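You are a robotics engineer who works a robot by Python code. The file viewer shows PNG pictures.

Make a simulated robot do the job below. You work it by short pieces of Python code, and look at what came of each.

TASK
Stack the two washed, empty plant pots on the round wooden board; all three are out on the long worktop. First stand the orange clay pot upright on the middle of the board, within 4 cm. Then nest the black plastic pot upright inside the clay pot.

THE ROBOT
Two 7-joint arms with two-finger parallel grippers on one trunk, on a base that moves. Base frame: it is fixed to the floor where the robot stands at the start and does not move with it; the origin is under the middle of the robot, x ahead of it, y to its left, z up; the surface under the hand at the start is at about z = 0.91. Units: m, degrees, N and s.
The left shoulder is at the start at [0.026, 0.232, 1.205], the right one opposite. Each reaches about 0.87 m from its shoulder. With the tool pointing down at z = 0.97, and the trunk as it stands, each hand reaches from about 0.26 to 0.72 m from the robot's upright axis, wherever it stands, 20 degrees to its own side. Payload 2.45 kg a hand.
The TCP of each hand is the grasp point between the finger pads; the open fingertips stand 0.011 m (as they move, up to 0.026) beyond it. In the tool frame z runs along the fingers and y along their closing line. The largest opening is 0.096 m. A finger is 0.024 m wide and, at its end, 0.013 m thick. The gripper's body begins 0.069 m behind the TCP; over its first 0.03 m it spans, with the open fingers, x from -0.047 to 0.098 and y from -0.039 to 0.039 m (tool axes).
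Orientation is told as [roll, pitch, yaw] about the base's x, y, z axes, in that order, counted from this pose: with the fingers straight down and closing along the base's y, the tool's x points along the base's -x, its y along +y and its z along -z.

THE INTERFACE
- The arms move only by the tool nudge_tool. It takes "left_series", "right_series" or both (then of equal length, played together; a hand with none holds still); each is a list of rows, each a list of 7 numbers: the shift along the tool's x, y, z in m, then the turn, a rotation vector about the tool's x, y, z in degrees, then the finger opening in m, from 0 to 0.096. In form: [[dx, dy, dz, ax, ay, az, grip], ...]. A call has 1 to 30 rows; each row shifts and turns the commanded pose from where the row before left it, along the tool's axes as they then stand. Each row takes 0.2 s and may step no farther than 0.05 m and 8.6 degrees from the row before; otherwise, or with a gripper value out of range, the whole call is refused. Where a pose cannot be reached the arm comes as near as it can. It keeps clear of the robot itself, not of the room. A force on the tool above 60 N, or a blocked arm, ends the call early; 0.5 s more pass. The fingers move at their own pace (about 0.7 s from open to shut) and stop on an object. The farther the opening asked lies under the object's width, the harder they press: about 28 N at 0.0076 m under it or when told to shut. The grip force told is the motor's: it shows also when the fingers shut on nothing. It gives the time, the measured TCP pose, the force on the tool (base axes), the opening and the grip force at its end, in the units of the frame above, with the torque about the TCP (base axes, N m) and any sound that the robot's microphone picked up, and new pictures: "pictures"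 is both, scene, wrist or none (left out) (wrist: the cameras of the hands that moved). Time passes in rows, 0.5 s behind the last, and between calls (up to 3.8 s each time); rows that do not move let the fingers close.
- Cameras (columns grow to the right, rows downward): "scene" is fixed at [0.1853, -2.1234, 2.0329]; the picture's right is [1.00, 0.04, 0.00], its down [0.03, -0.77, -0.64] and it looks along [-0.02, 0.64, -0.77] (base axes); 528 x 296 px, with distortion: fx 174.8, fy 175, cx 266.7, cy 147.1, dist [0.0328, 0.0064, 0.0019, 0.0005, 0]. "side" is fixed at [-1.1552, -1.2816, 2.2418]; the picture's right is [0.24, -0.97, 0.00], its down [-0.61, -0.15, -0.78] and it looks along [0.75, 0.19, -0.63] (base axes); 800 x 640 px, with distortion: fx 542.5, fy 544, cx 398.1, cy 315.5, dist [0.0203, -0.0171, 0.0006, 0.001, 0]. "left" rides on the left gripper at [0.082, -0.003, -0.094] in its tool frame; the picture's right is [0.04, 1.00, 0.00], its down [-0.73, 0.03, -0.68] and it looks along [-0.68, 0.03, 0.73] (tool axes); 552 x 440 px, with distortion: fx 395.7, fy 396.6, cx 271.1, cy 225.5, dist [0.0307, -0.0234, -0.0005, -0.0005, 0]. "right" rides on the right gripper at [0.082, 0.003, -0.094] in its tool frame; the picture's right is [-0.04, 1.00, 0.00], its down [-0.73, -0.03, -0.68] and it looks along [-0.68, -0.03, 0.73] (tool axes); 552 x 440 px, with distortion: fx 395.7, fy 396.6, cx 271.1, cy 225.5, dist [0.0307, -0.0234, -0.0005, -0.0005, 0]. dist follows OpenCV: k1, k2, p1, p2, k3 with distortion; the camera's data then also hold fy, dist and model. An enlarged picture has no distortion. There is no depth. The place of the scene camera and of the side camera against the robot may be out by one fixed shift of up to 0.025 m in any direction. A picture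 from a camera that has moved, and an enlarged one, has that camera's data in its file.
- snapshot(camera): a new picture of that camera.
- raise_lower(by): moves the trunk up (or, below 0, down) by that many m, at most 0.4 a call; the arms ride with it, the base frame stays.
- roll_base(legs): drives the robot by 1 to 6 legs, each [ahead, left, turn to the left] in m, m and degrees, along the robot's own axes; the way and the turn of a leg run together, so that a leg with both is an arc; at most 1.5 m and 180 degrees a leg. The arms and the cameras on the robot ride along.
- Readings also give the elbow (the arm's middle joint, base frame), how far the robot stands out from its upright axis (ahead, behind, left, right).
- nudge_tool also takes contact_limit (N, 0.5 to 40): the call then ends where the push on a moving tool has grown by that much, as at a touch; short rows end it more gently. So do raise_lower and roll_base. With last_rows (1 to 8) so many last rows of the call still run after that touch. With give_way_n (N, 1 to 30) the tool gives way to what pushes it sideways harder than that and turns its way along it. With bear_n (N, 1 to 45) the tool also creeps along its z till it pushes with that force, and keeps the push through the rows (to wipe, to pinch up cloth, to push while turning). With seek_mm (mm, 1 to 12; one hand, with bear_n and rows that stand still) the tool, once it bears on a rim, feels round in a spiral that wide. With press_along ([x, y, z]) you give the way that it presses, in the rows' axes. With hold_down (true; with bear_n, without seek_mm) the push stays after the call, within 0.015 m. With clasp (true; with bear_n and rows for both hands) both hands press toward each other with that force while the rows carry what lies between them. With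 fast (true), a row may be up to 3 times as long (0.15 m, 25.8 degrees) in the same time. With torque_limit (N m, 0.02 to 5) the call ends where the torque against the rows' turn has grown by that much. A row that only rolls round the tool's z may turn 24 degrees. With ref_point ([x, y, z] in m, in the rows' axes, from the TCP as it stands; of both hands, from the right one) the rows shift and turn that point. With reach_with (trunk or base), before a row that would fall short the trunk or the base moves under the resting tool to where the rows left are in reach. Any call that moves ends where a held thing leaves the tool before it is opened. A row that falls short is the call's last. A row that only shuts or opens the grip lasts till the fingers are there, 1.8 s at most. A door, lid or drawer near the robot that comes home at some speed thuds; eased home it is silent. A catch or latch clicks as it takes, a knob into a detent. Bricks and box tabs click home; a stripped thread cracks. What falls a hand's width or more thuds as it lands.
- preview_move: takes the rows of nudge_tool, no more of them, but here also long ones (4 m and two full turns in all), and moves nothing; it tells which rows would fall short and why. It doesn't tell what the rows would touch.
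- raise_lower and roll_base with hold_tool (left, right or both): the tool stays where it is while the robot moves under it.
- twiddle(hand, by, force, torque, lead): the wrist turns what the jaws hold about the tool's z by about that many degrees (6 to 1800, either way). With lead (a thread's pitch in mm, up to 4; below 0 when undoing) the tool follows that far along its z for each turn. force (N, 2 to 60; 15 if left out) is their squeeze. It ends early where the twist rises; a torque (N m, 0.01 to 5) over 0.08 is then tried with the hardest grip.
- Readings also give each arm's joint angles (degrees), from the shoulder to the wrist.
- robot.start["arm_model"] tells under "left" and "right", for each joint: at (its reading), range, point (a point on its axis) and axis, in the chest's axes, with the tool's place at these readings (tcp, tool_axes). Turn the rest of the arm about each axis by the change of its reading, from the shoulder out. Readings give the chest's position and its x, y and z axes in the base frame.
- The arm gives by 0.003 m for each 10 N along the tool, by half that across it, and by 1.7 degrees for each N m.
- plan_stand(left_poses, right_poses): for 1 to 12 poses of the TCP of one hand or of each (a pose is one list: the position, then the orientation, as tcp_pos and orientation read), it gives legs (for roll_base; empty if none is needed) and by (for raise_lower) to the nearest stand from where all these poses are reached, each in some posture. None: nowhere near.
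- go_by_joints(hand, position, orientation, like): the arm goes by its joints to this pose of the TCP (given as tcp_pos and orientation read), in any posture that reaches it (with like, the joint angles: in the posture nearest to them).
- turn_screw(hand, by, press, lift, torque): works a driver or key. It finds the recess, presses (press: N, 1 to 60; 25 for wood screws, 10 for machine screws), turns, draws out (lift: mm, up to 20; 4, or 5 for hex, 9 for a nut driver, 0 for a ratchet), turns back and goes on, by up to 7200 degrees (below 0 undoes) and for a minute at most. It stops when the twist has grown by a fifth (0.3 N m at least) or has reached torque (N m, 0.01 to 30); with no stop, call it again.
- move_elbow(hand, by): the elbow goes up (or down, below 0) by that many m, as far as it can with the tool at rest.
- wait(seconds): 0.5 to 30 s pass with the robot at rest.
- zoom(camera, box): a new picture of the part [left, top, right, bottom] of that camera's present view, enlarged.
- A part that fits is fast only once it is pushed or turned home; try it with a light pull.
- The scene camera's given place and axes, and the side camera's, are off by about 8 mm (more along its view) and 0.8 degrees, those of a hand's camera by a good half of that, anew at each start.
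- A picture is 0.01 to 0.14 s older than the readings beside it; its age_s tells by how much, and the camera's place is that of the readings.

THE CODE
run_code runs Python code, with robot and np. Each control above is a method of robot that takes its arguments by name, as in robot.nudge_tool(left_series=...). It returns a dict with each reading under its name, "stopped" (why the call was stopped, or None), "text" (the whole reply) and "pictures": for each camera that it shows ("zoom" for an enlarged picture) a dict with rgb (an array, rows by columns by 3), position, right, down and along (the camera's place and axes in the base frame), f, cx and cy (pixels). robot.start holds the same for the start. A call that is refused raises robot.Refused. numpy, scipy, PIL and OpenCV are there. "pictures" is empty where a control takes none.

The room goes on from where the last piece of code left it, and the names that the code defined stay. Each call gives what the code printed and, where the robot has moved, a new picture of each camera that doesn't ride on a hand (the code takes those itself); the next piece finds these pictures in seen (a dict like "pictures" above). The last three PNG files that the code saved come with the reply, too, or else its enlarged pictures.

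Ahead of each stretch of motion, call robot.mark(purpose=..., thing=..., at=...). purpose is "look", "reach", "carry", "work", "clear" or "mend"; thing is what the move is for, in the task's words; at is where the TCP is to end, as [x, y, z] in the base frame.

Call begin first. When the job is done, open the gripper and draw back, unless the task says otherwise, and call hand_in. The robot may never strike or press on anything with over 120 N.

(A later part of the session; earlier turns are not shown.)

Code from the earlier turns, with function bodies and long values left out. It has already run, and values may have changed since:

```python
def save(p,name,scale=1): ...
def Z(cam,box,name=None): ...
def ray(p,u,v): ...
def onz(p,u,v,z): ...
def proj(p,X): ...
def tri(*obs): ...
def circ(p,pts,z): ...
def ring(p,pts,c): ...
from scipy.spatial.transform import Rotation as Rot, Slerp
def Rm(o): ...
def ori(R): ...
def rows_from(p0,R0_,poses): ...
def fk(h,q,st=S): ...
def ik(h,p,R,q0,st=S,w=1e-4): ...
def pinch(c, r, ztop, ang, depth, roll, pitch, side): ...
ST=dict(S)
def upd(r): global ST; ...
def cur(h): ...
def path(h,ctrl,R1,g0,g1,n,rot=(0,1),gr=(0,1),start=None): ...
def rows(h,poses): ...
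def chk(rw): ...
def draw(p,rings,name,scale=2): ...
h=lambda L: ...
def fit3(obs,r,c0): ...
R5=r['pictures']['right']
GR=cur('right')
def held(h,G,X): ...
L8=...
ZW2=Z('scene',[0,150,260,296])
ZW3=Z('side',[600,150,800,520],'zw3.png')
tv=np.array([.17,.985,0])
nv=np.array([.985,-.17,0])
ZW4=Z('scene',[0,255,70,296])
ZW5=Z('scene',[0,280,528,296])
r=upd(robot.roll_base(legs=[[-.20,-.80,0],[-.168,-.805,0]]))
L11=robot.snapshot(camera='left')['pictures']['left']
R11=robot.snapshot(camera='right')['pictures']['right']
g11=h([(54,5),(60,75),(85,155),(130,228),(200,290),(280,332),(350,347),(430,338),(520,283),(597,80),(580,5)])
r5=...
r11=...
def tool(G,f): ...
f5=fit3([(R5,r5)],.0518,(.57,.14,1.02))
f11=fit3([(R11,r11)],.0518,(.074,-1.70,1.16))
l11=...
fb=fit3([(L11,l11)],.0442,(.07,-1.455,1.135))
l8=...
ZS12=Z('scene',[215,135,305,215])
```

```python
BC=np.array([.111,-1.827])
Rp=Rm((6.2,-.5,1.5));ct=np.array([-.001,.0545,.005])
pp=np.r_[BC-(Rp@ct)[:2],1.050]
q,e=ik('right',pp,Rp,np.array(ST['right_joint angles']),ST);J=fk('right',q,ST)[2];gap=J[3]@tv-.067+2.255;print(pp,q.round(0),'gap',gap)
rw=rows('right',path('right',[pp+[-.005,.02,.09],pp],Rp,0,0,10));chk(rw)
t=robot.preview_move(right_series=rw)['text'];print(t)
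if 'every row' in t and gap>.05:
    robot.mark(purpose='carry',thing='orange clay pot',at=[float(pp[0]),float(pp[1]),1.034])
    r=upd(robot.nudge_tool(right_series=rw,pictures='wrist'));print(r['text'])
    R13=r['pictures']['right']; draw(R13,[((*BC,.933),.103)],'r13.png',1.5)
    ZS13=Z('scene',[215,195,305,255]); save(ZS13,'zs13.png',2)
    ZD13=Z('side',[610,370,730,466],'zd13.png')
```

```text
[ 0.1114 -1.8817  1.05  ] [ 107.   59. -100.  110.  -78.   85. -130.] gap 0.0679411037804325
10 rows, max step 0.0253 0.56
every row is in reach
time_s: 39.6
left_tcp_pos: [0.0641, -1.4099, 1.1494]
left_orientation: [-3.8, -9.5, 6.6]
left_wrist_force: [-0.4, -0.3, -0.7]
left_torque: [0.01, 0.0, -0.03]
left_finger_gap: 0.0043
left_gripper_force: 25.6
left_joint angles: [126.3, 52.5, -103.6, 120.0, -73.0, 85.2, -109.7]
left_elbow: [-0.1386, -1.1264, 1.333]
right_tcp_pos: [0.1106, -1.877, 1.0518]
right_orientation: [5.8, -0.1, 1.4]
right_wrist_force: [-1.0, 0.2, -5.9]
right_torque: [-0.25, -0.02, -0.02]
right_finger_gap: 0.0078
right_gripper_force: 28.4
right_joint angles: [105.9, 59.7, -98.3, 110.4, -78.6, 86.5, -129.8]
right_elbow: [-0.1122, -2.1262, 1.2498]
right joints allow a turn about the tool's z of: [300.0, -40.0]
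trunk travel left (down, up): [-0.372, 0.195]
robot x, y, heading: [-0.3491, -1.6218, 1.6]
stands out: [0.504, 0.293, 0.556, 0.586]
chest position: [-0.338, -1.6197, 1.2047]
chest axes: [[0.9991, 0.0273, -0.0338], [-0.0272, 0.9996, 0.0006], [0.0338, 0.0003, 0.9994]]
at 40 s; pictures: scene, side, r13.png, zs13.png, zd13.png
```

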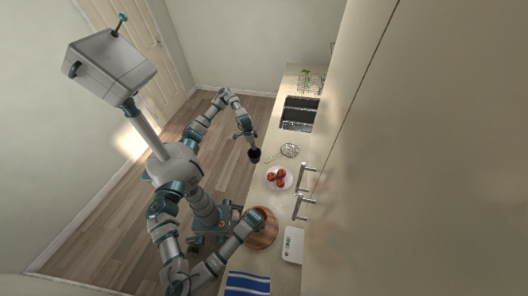

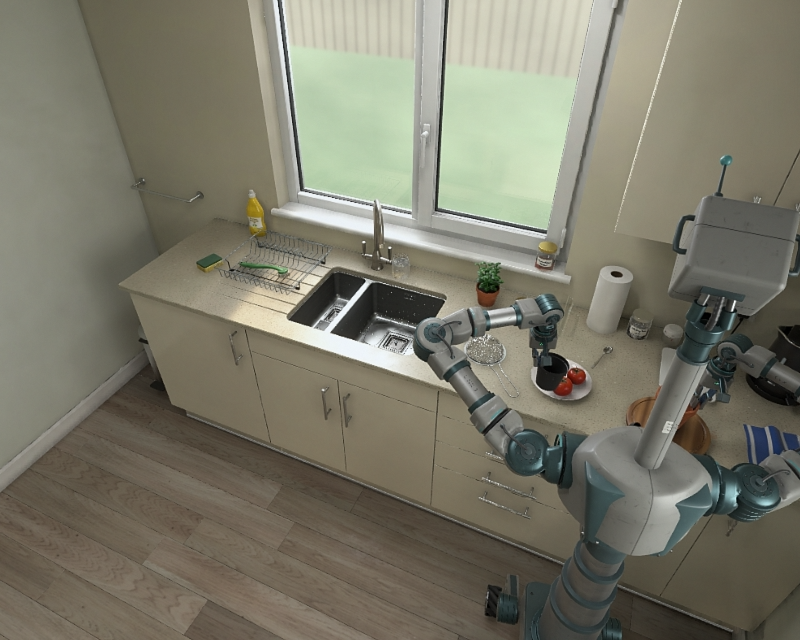

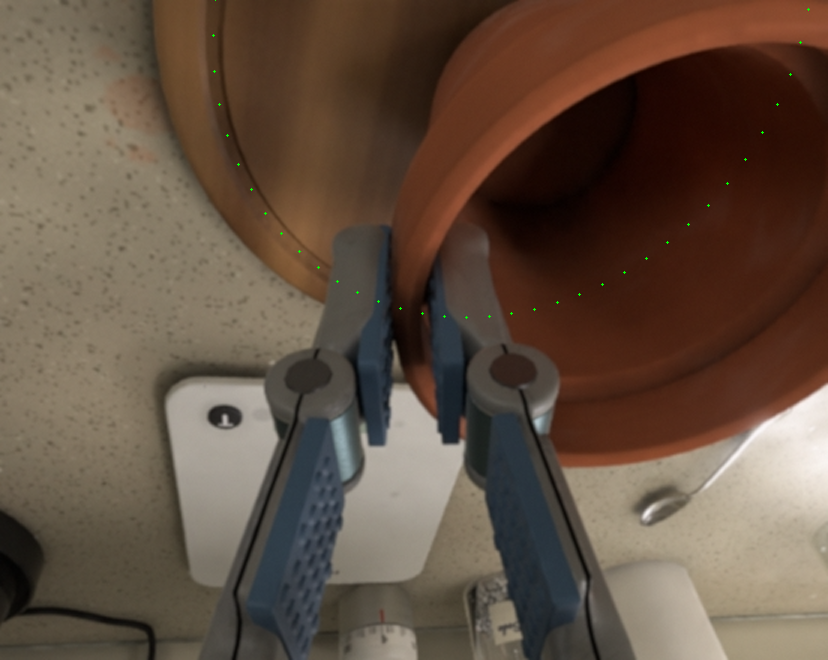

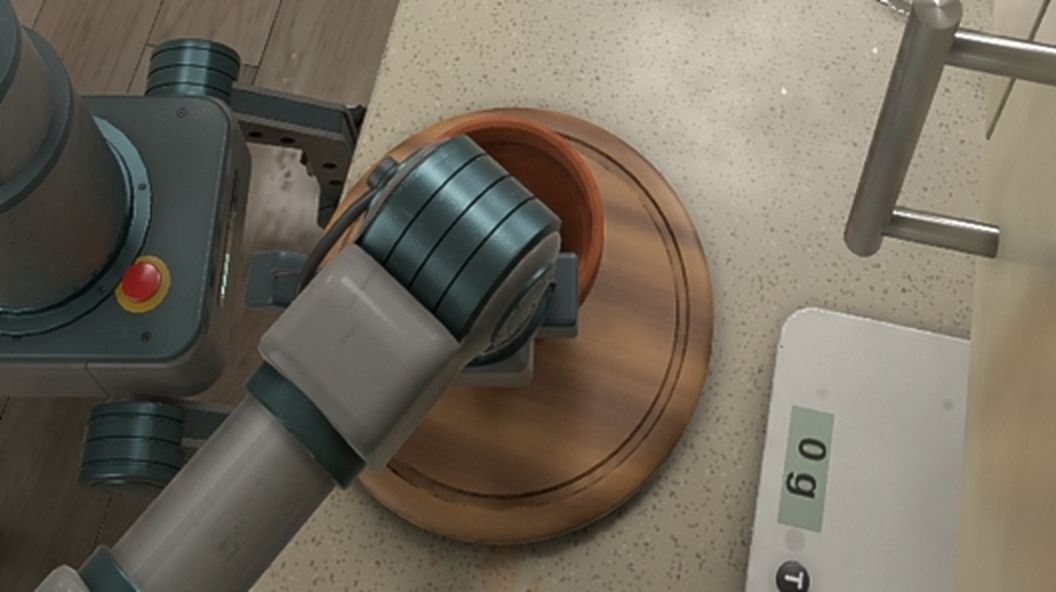

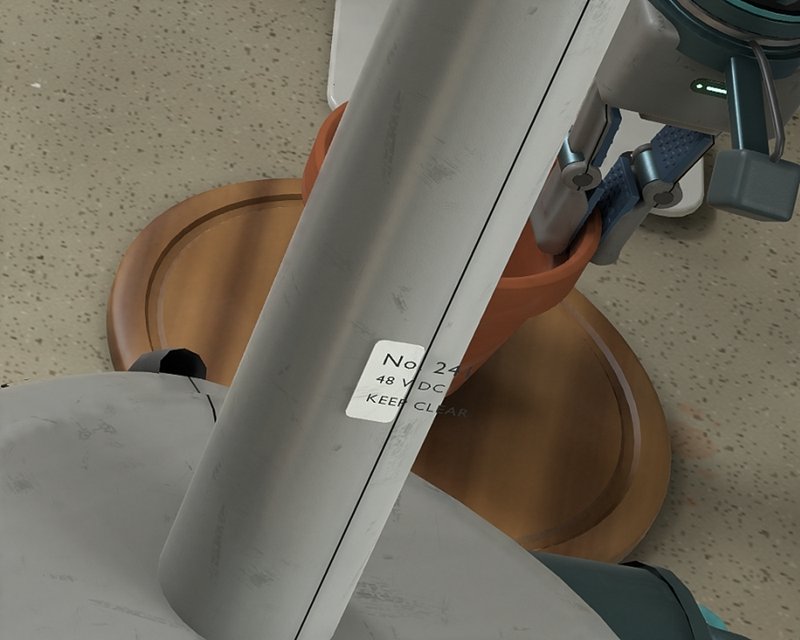

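```python
p,R=cur('right')
steps=[.004,.004,.003]+[.002]*10
rw=[[*map(float,R.T@[0,0,-s]),0,0,0,0.0] for s in steps]
r=upd(robot.nudge_tool(right_series=rw,contact_limit=3.5,pictures='wrist'));print(r['text'])
R14=r['pictures']['right']; save(R14,'r14.png',1.5)
ZD14=Z('side',[610,370,730,466],'zd14.png')
```

```text
time_s: 41.6
left_tcp_pos: [0.064, -1.41, 1.1494]
left_orientation: [-3.8, -9.5, 6.6]
left_wrist_force: [-0.3, 0.0, -0.9]
left_torque: [0.04, -0.01, 0.01]
left_finger_gap: 0.0043
left_gripper_force: 25.5
left_joint angles: [126.3, 52.5, -103.6, 120.0, -73.0, 85.2, -109.7]
left_elbow: [-0.1386, -1.1264, 1.333]
right_tcp_pos: [0.1102, -1.8764, 1.0365]
right_orientation: [6.0, -0.2, 1.5]
right_wrist_force: [-0.1, 0.2, -4.0]
right_torque: [-0.32, 0.02, 0.0]
right_finger_gap: 0.0078
right_gripper_force: 28.0
right_joint angles: [104.1, 59.8, -98.7, 110.6, -80.1, 84.9, -129.8]
right_elbow: [-0.1134, -2.1287, 1.2423]
right joints allow a turn about the tool's z of: [300.0, -40.0]
trunk travel left (down, up): [-0.372, 0.195]
robot x, y, heading: [-0.3492, -1.6218, 1.6]
stands out: [0.505, 0.293, 0.556, 0.587]
chest position: [-0.3382, -1.6197, 1.2047]
chest axes: [[0.9991, 0.0273, -0.0336], [-0.0273, 0.9996, 0.0007], [0.0336, 0.0002, 0.9994]]
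stopped in row 7 (right hand): the force on the tool changed by as much as was asked; the commanded pose now lies on the row's line, as far along as the tool got
at 42 s; pictures: scene, side, r14.png, zd14.png
```

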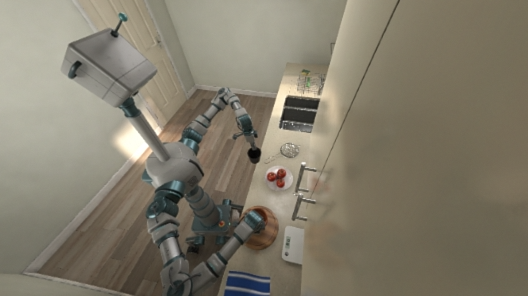

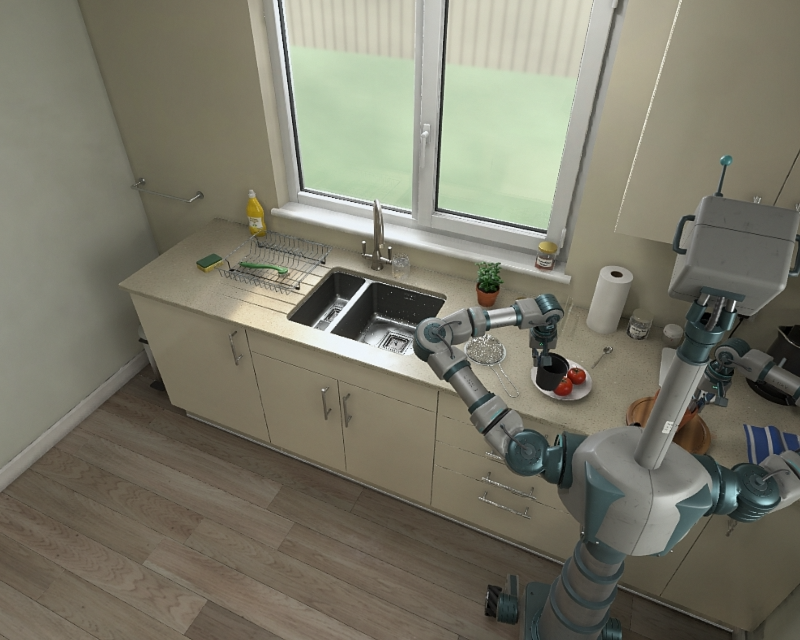

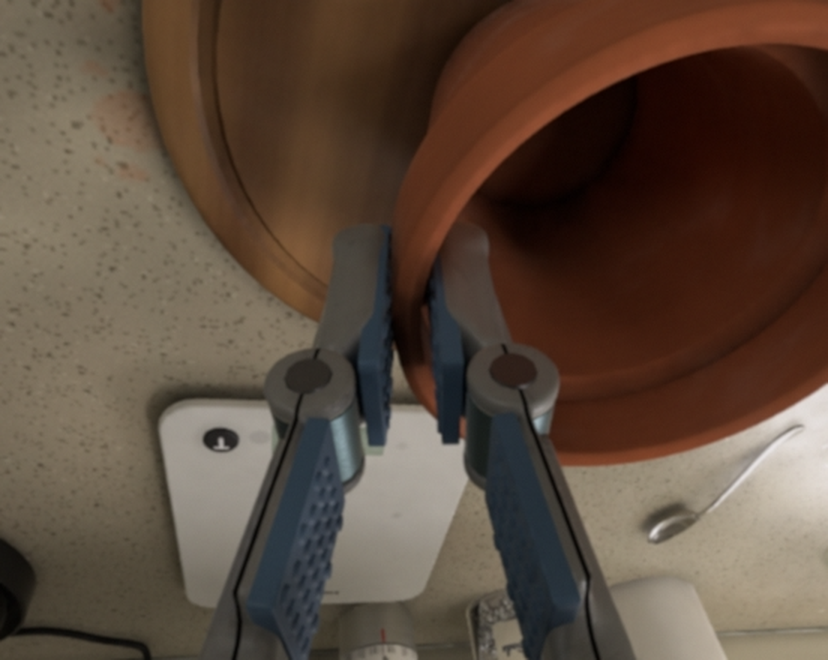

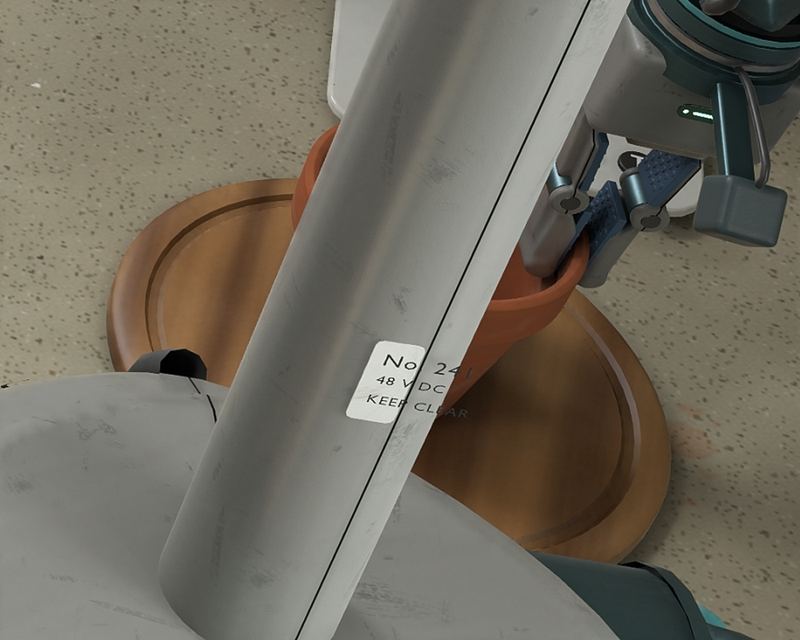

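```python
for a,b in [((717,82),(852,213)),((675,182),(797,425)),((790,95),(832,447))]:
    X,e=tri((ZW3,*a),(ZS12,b[0]/2,b[1]/2));print('handle',X,'n',X@nv,e)
qR=np.array(ST['right_joint angles']);qL=np.array(ST['left_joint angles'])
print('gap now',np.array(ST['right_elbow'])@tv-.067+2.255)
for pos,o in [((.11,-1.95,1.15),(0,0,0)),((.11,-1.95,1.22),(0,0,0)),((.10,-1.95,1.27),(0,0,0)),((.08,-1.94,1.29),(0,0,0)),((.13,-1.96,1.15),(0,0,0)),((.15,-1.97,1.12),(0,0,0)),((.11,-1.97,1.22),(-8,0,0))]:
    q,e=ik('right',np.array(pos),Rm(o),qR,ST);J=fk('right',q,ST)[2]
    print(pos,q.round(0),'gap',round(J[3]@tv-.067+2.255,3),'wrist',J[5],'n',round(J[5]@nv,3))
cb=np.array([-.0013,-.0436,.0215]);nb=np.array([-.160,-.135,-.978]);nb/=np.linalg.norm(nb)
def Lpose(c,yaw):
    R=Rm((0,-9,yaw));R=Rot.align_vectors([[0,0,1]],[R@nb])[0].as_matrix()@R
    return np.array(c)-R@cb,R
for yaw in (-10,6,25):
  for z in (1.135,1.05):
    p,R=Lpose((.110,-1.822,z),yaw);q,e=ik('left',p,R,qL,ST);print(yaw,p,ori(R),q.round(0),fk('left',q,ST)[2][5])
```

```text
handle [ 0.2723 -1.8478  1.6191] n 0.5823819612979162 [0.012310627674510008, 0.012310627674510669]
handle [ 0.2734 -1.8518  1.4475] n 0.5840931703260267 [0.012316005665531817, 0.01231600566553189]
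handle [ 0.2579 -1.9394  1.615 ] n 0.5836952318561112 [0.011267424868800495, 0.011267424868800953]
gap now 0.07195250000000009
(0.11, -1.95, 1.15) [ 115.   62.  -95.  102.  -76.  103. -137.] gap 0.06 wrist [ 0.11   -1.95    1.3565] n 0.44
(0.11, -1.95, 1.22) [ 121.   58.  -93.   95.  -72.  111. -138.] gap 0.075 wrist [ 0.11   -1.95    1.4265] n 0.44
(0.1, -1.95, 1.27) [ 128.   56.  -94.   91.  -68.  115. -139.] gap 0.083 wrist [ 0.1    -1.95    1.4765] n 0.43
(0.08, -1.94, 1.29) [ 134.   55.  -98.   93.  -63.  115. -137.] gap 0.082 wrist [ 0.08   -1.94    1.4965] n 0.409
(0.13, -1.96, 1.15) [ 115.   60.  -96.   97.  -77.  103. -141.] gap 0.067 wrist [ 0.13   -1.96    1.3565] n 0.461
(0.15, -1.97, 1.12) [ 112.   60.  -97.   94.  -79.   99. -144.] gap 0.071 wrist [ 0.15   -1.97    1.3265] n 0.483
(0.11, -1.97, 1.22) [ 123.   57.  -95.   96.  -77.  114. -140.] gap 0.077 wrist [ 0.11   -1.9412  1.4245] n 0.438
-10 [ 0.1133 -1.7758  1.1499] [-7.8593 -9.2055 -8.7547] [ 116.   -5.  -96.   74.  -69.   78. -113.] [ 0.0852 -1.7429  1.352 ]
-10 [ 0.1133 -1.7758  1.0649] [-7.8593 -9.2055 -8.7547] [ 109.   -5. -101.   79.  -77.   71. -109.] [ 0.0852 -1.7429  1.267 ]
6 [ 0.1005 -1.7767  1.1499] [-7.8593 -9.2055  7.2453] [119.  -6. -98.  77. -70.  78. -94.] [ 0.0644 -1.7528  1.352 ]
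6 [ 0.1005 -1.7767  1.0649] [-7.8593 -9.2055  7.2453] [ 112.   -6. -102.   82.  -78.   72.  -89.] [ 0.0644 -1.7528  1.267 ]
25 [ 0.0862 -1.7823  1.1499] [-7.8593 -9.2055 26.2453] [ 122.   -9. -100.   77.  -68.   79.  -73.] [ 0.0443 -1.7714  1.352 ]
25 [ 0.0862 -1.7823  1.0649] [-7.8593 -9.2055 26.2453] [ 114.   -9. -104.   82.  -77.   73.  -67.] [ 0.0443 -1.7713  1.267 ]
at 42 s; pictures: none, as the robot has not moved
```

```python
p,R=cur('right');tgt=np.array([.10,-1.955,1.19])
p1=p+[0,0,-.0012]
ps=[(p1,R,0.0),(p1,R,.02),(p1,R,.036)]+path('right',[p+[0,-.004,.08],p+[0,-.015,.13],tgt],Rm((0,0,1.5)),.036,.036,9,rot=(.25,1),start=(p1,R))
rw=rows('right',ps);chk(rw)
t=robot.preview_move(right_series=rw)['text'];print(t)
if 'every row' in t:
    robot.mark(purpose='clear',thing='orange clay pot',at=tgt.tolist())
    r=upd(robot.nudge_tool(right_series=rw,pictures='wrist'));print(r['text'])
    R15=robot.snapshot(camera='right')['pictures']['right']; draw(R15,[((*BC,.933),.103),((.110,-1.822,1.039),.052)],'r15.png',2)
    ZS15=Z('scene',[215,195,305,255]); save(ZS15,'zs15.png',2)
    ZD15=Z('side',[610,370,730,466],'zd15.png')
```

```text
12 rows, max step 0.0302 1.29
every row is in reach
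time_s: 45.3
left_tcp_pos: [0.0638, -1.41, 1.1496]
left_orientation: [-3.8, -9.5, 6.6]
left_wrist_force: [-0.3, -0.6, -0.4]
left_torque: [0.05, -0.02, 0.03]
left_finger_gap: 0.0043
left_gripper_force: 25.9
left_joint angles: [126.2, 52.5, -103.6, 119.9, -73.0, 85.2, -109.7]
left_elbow: [-0.1386, -1.1264, 1.333]
right_tcp_pos: [0.0996, -1.9571, 1.1874]
right_orientation: [0.3, -0.3, 1.6]
right_wrist_force: [0.9, 0.6, 0.1]
right_torque: [0.02, 0.05, -0.02]
right_finger_gap: 0.0358
right_gripper_force: 0.1
right_joint angles: [118.4, 62.7, -91.8, 101.4, -73.2, 108.3, -138.7]
right_elbow: [-0.1408, -2.1376, 1.2868]
right joints allow a turn about the tool's z of: [310.0, -30.0]
trunk travel left (down, up): [-0.372, 0.195]
robot x, y, heading: [-0.3492, -1.6218, 1.6]
stands out: [0.492, 0.293, 0.556, 0.593]
chest position: [-0.3378, -1.6217, 1.2049]
chest axes: [[0.9991, 0.0272, -0.033], [-0.0272, 0.9996, 0.0007], [0.033, 0.0002, 0.9995]]
at 45 s; pictures: scene, side, r15.png, zs15.png, zd15.png
```

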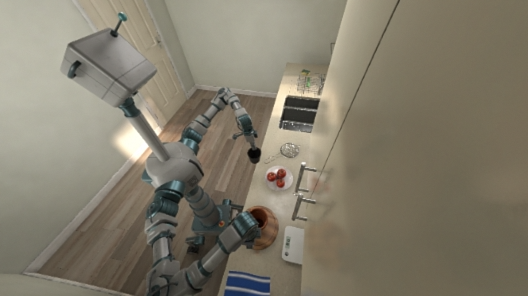

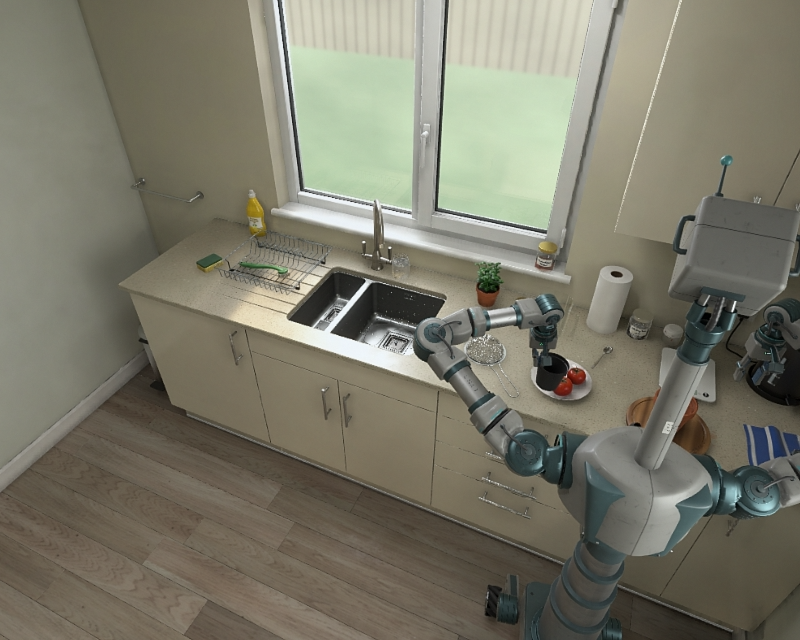

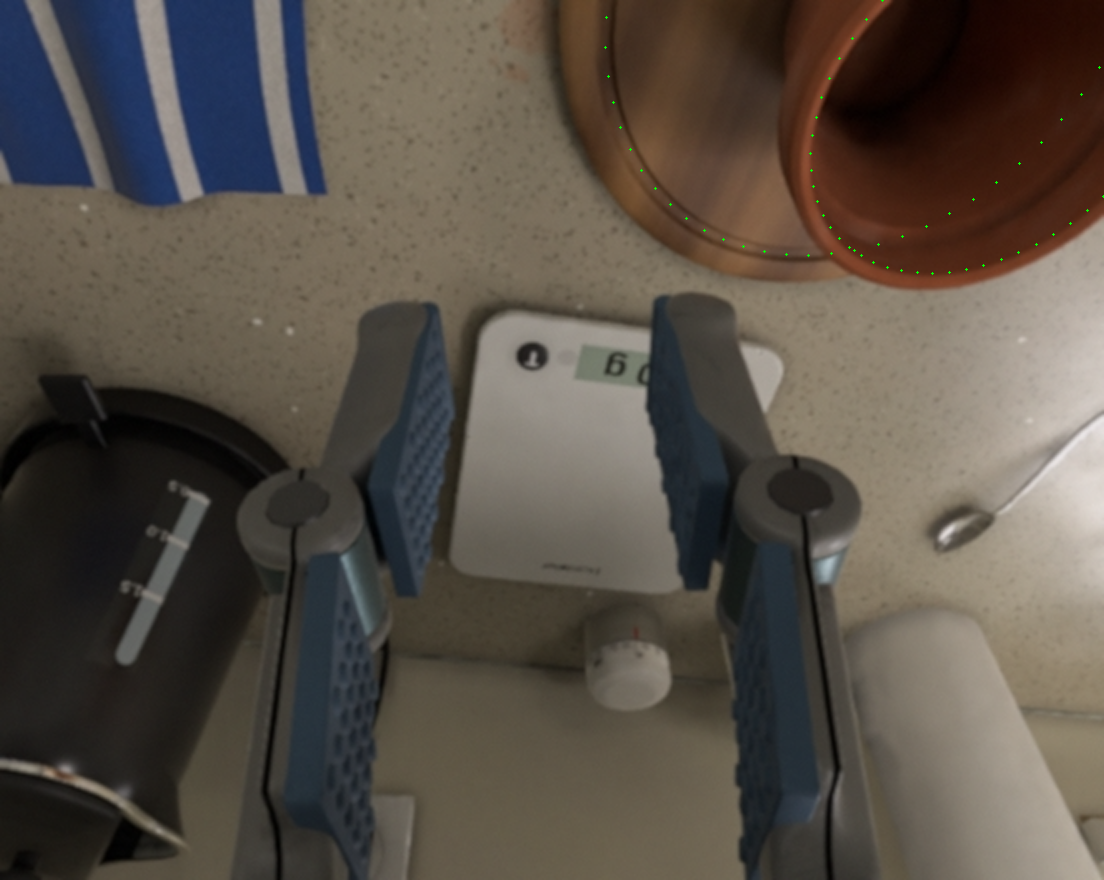

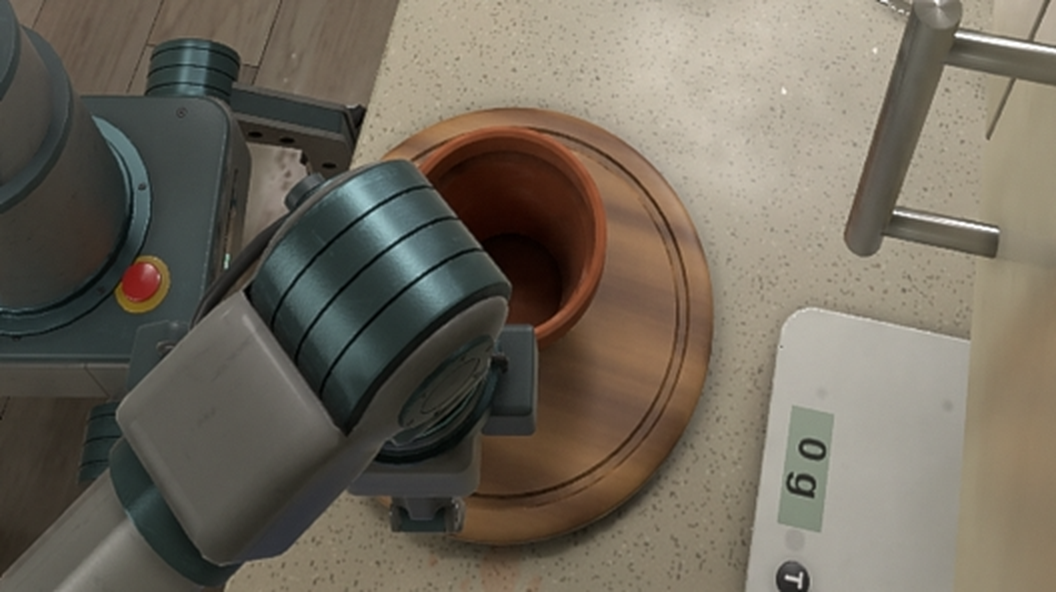

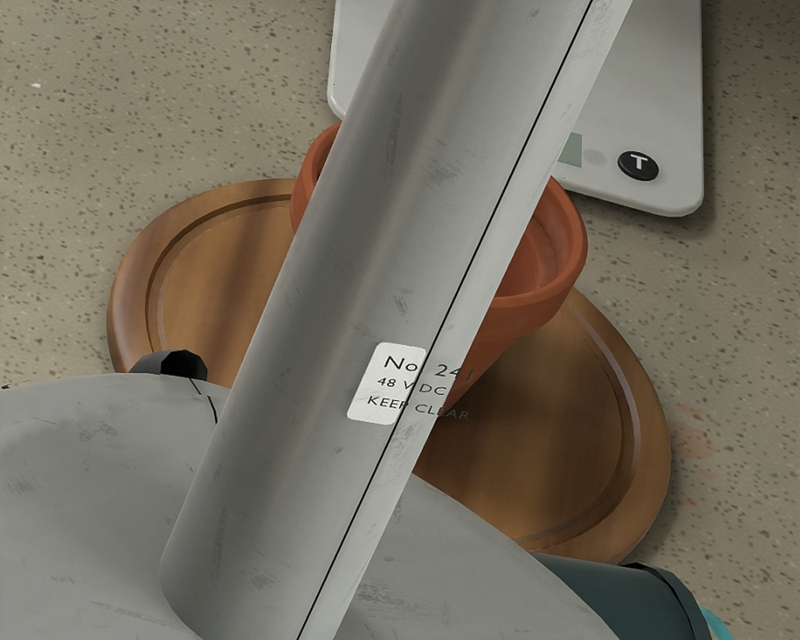

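```python
CC=np.array([.111,-1.822])
pa,Ra=Lpose((*CC,1.130),4)
p,R=cur('left')
rw=rows('left',path('left',[p+[.02,-.15,.03],pa+[0,.03,.05],pa],Ra,0,0,15));chk(rw)
t=robot.preview_move(left_series=rw)['text'];print(t)
if 'every row' in t:
    robot.mark(purpose='carry',thing='black plastic pot',at=Lpose((*CC,1.048),4)[0].tolist())
    r=upd(robot.nudge_tool(left_series=rw,pictures='wrist'));print(r['text'],pa)
    L16=robot.snapshot(camera='left')['pictures']['left']; draw(L16,[((*CC,1.033),.052),((*CC,1.033),.057)],'l16.png',2)
    p,R=cur('left');bc=p+R@cb;print(bc,R@nb)
    R16=robot.snapshot(camera='right')['pictures']['right']; draw(R16,[((*CC,1.039),.052),(bc+[0,0,-.076],.032)],'r16.png',2)
    ZS16=Z('scene',[215,180,305,245]); save(ZS16,'zs16.png',2)
```

```text
15 rows, max step 0.0311 0.37
every row is in reach
time_s: 49.3
left_tcp_pos: [0.104, -1.7759, 1.1468]
left_orientation: [-7.9, -9.2, 5.1]
left_wrist_force: [0.5, 0.1, -0.9]
left_torque: [0.02, 0.0, -0.02]
left_finger_gap: 0.0043
left_gripper_force: 25.8
left_joint angles: [119.0, -5.1, -97.9, 78.3, -69.7, 77.2, -95.4]
left_elbow: [-0.0232, -1.4377, 1.3559]
right_tcp_pos: [0.0996, -1.9575, 1.1873]
right_orientation: [0.3, -0.3, 1.6]
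right_wrist_force: [0.7, 0.3, -0.2]
right_torque: [-0.01, -0.03, -0.02]
right_finger_gap: 0.0358
right_gripper_force: 0.1
right_joint angles: [118.4, 62.4, -91.8, 101.7, -73.1, 108.3, -138.2]
right_elbow: [-0.1433, -2.134, 1.2856]
left joints allow a turn about the tool's z of: [70.0, -300.0]
trunk travel left (down, up): [-0.372, 0.195]
robot x, y, heading: [-0.3491, -1.6218, 1.6]
stands out: [0.492, 0.293, 0.289, 0.596]
chest position: [-0.3378, -1.6249, 1.2052]
chest axes: [[0.9991, 0.0273, -0.0331], [-0.0272, 0.9996, 0.0033], [0.0331, -0.0024, 0.9994]] [ 0.1031 -1.7764  1.1449]
[ 0.1118 -1.8215  1.1319] [0.     0.0007 1.    ]
at 49 s; pictures: scene, side, l16.png, r16.png, zs16.png
```

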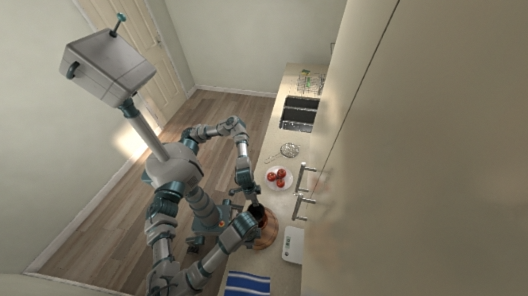

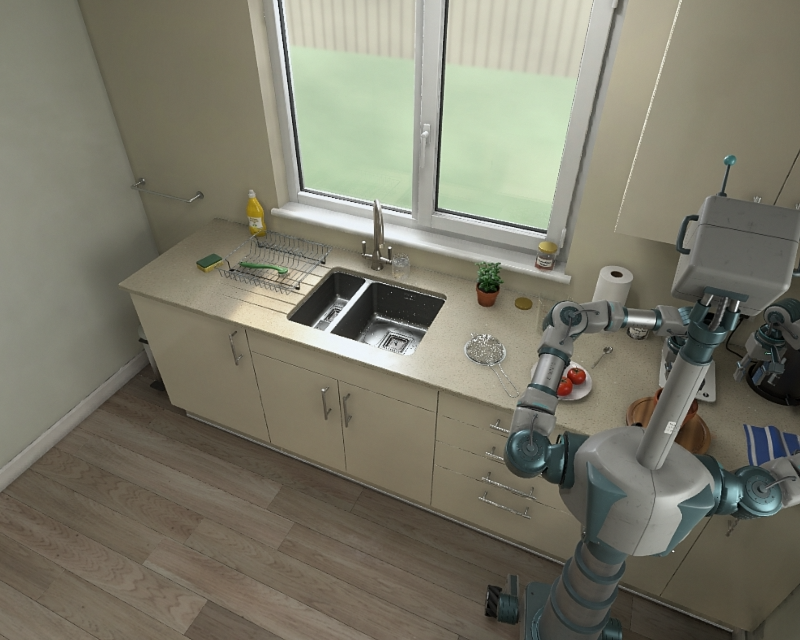

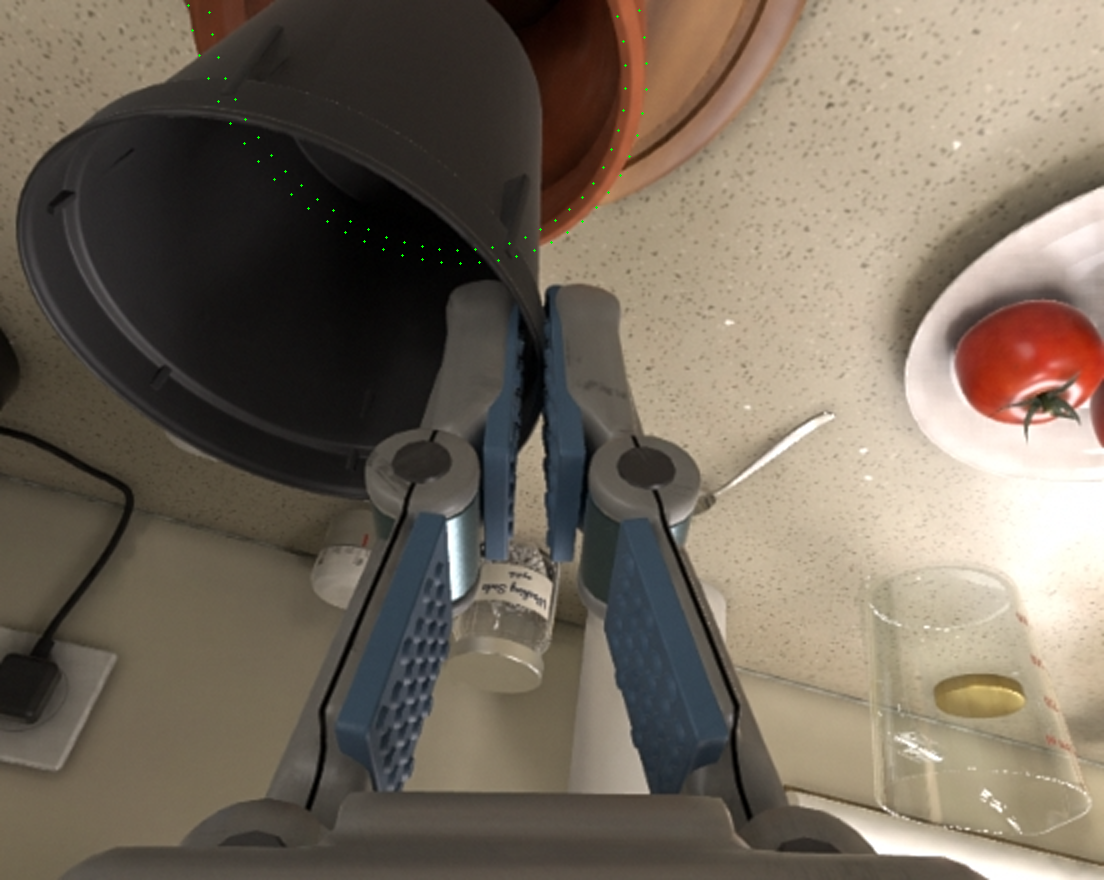

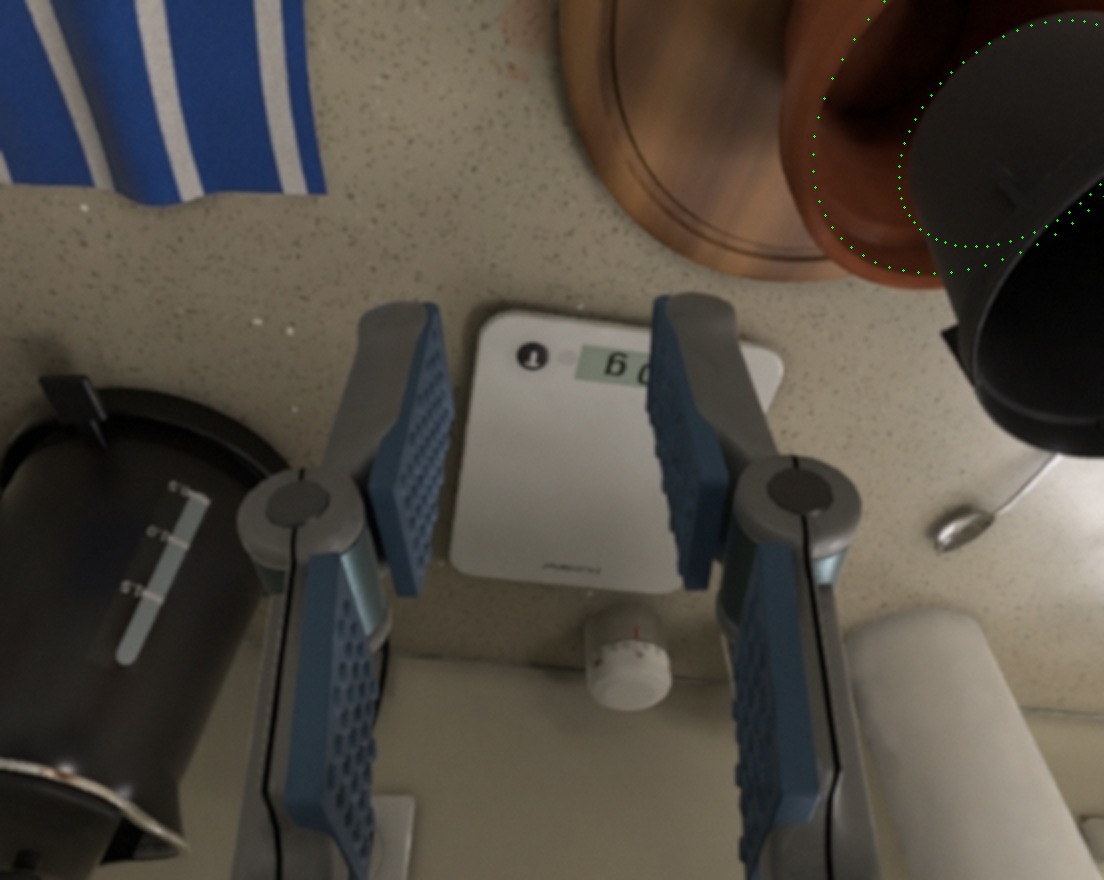

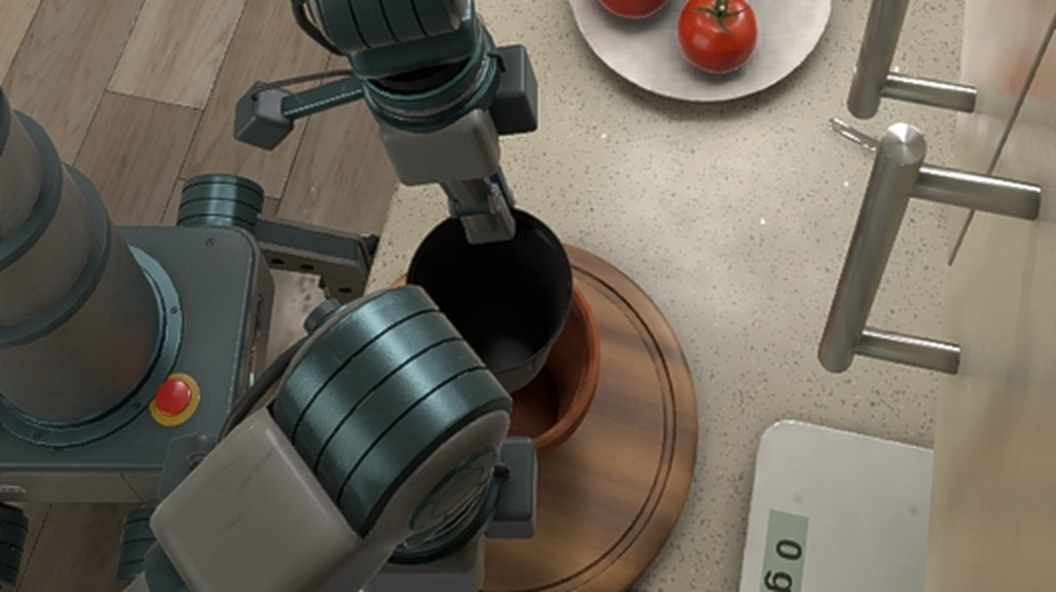

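```python
p,R=cur('left');tgt=np.array([p[0]-.001,p[1]-.001,1.0655])
rw=rows('left',path('left',[tgt],R,0,0,17));chk(rw)
r=upd(robot.nudge_tool(left_series=rw,contact_limit=3,pictures='wrist'));print(r['text'])
L17=robot.snapshot(camera='left')['pictures']['left']; draw(L17,[((*CC,1.033),.052),((*CC,1.033),.057)],'l17.png',2)
ZR17=Z('right',[352,0,552,170]); save(ZR17,'zr17.png',1.5)
ZS17=Z('scene',[225,190,295,240]); save(ZS17,'zs17.png',2)
```

```text
17 rows, max step 0.0057 0.0
time_s: 53.4
left_tcp_pos: [0.1017, -1.7764, 1.0647]
left_orientation: [-7.9, -9.2, 5.1]
left_wrist_force: [0.3, 0.0, -0.8]
left_torque: [0.05, 0.02, -0.01]
left_finger_gap: 0.0043
left_gripper_force: 26.3
left_joint angles: [114.0, -5.9, -104.1, 82.8, -74.7, 69.2, -91.2]
left_elbow: [-0.0121, -1.4445, 1.328]
right_tcp_pos: [0.0995, -1.9576, 1.1873]
right_orientation: [0.3, -0.3, 1.6]
right_wrist_force: [-0.6, -0.5, -0.7]
right_torque: [0.01, 0.04, 0.04]
right_finger_gap: 0.0358
right_gripper_force: 0.0
right_joint angles: [118.6, 62.4, -91.7, 101.6, -73.0, 108.4, -138.2]
right_elbow: [-0.1431, -2.1362, 1.2881]
left joints allow a turn about the tool's z of: [80.0, -280.0]
trunk travel left (down, up): [-0.372, 0.195]
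robot x, y, heading: [-0.3491, -1.6218, 1.6]
stands out: [0.492, 0.293, 0.29, 0.596]
chest position: [-0.3386, -1.6238, 1.2026]
chest axes: [[0.9991, 0.0274, -0.0337], [-0.0273, 0.9996, 0.0033], [0.0338, -0.0023, 0.9994]]
at 53 s; pictures: scene, side, l17.png, zr17.png, zs17.png
```

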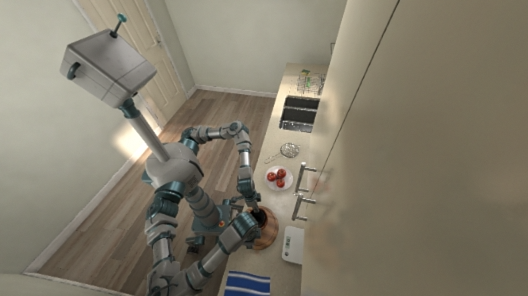

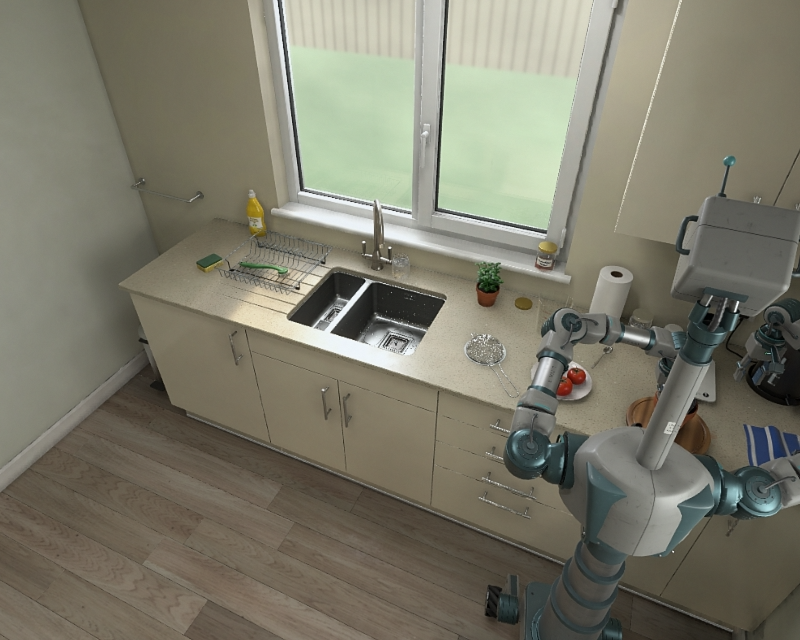

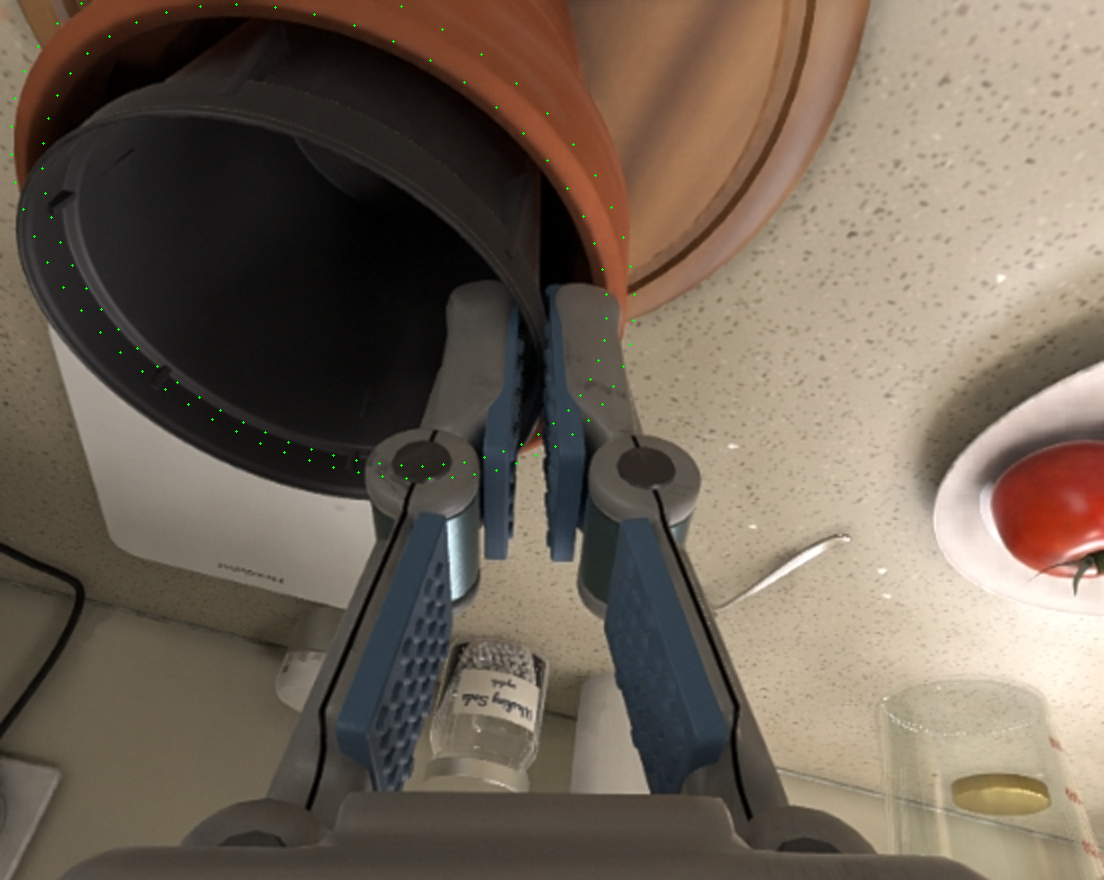

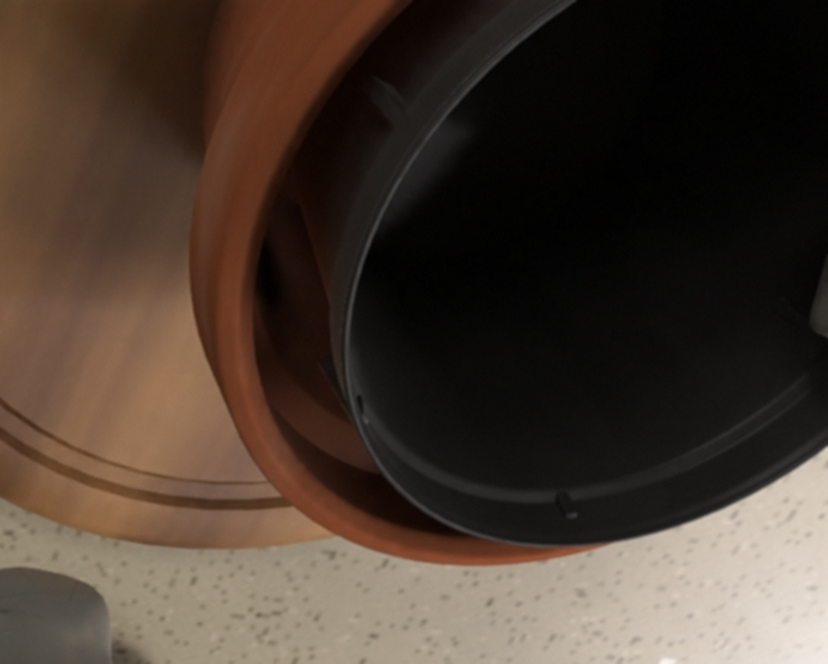

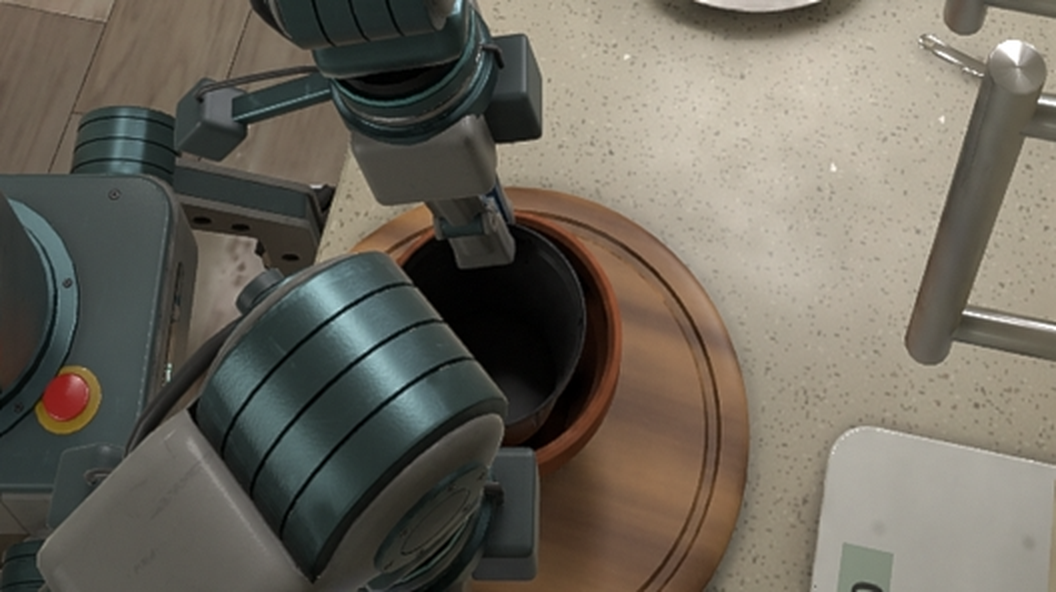

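```python
away=np.array([.03,-1.70,1.21])
robot.mark(purpose='clear',thing='black plastic pot',at=away.tolist())
r=upd(robot.nudge_tool(left_series=[[0,0,0,0,0,0,.026]],pictures='wrist'));print(r['text'])
L18=robot.snapshot(camera='left')['pictures']['left']; save(L18,'l18.png',2)
ZR18=Z('right',[352,0,552,170]); save(ZR18,'zr18.png',2)
ZS18=Z('scene',[225,190,295,240]); save(ZS18,'zs18.png',2)
```

```text
time_s: 54.0
left_tcp_pos: [0.1022, -1.7762, 1.0656]
left_orientation: [-8.0, -9.0, 5.1]
left_wrist_force: [-0.7, 0.1, -0.3]
left_mean force: [-0.05, -0.19, -0.23]
left_torque: [-0.04, 0.01, 0.0]
left_finger_gap: 0.0261
left_gripper_force: 0.0
left_joint angles: [113.9, -5.9, -104.1, 82.7, -74.7, 69.3, -91.3]
left_elbow: [-0.011, -1.4435, 1.3248]
right_tcp_pos: [0.0996, -1.9576, 1.1873]
right_orientation: [0.3, -0.3, 1.6]
right_wrist_force: [0.1, -0.3, 0.0]
right_mean force: [-0.07, 0.23, -0.08]
right_torque: [-0.01, -0.02, 0.04]
right_finger_gap: 0.0358
right_gripper_force: 0.1
right_joint angles: [118.6, 62.4, -91.8, 101.6, -73.0, 108.4, -138.2]
right_elbow: [-0.1431, -2.1362, 1.2881]
left joints allow a turn about the tool's z of: [80.0, -280.0]
trunk travel left (down, up): [-0.372, 0.195]
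robot x, y, heading: [-0.3491, -1.6218, 1.6]
stands out: [0.492, 0.293, 0.29, 0.596]
chest position: [-0.3386, -1.6237, 1.2026]
chest axes: [[0.9991, 0.0274, -0.0337], [-0.0273, 0.9996, 0.0032], [0.0338, -0.0023, 0.9994]]
at 54 s; pictures: scene, side, l18.png, zr18.png, zs18.png
```

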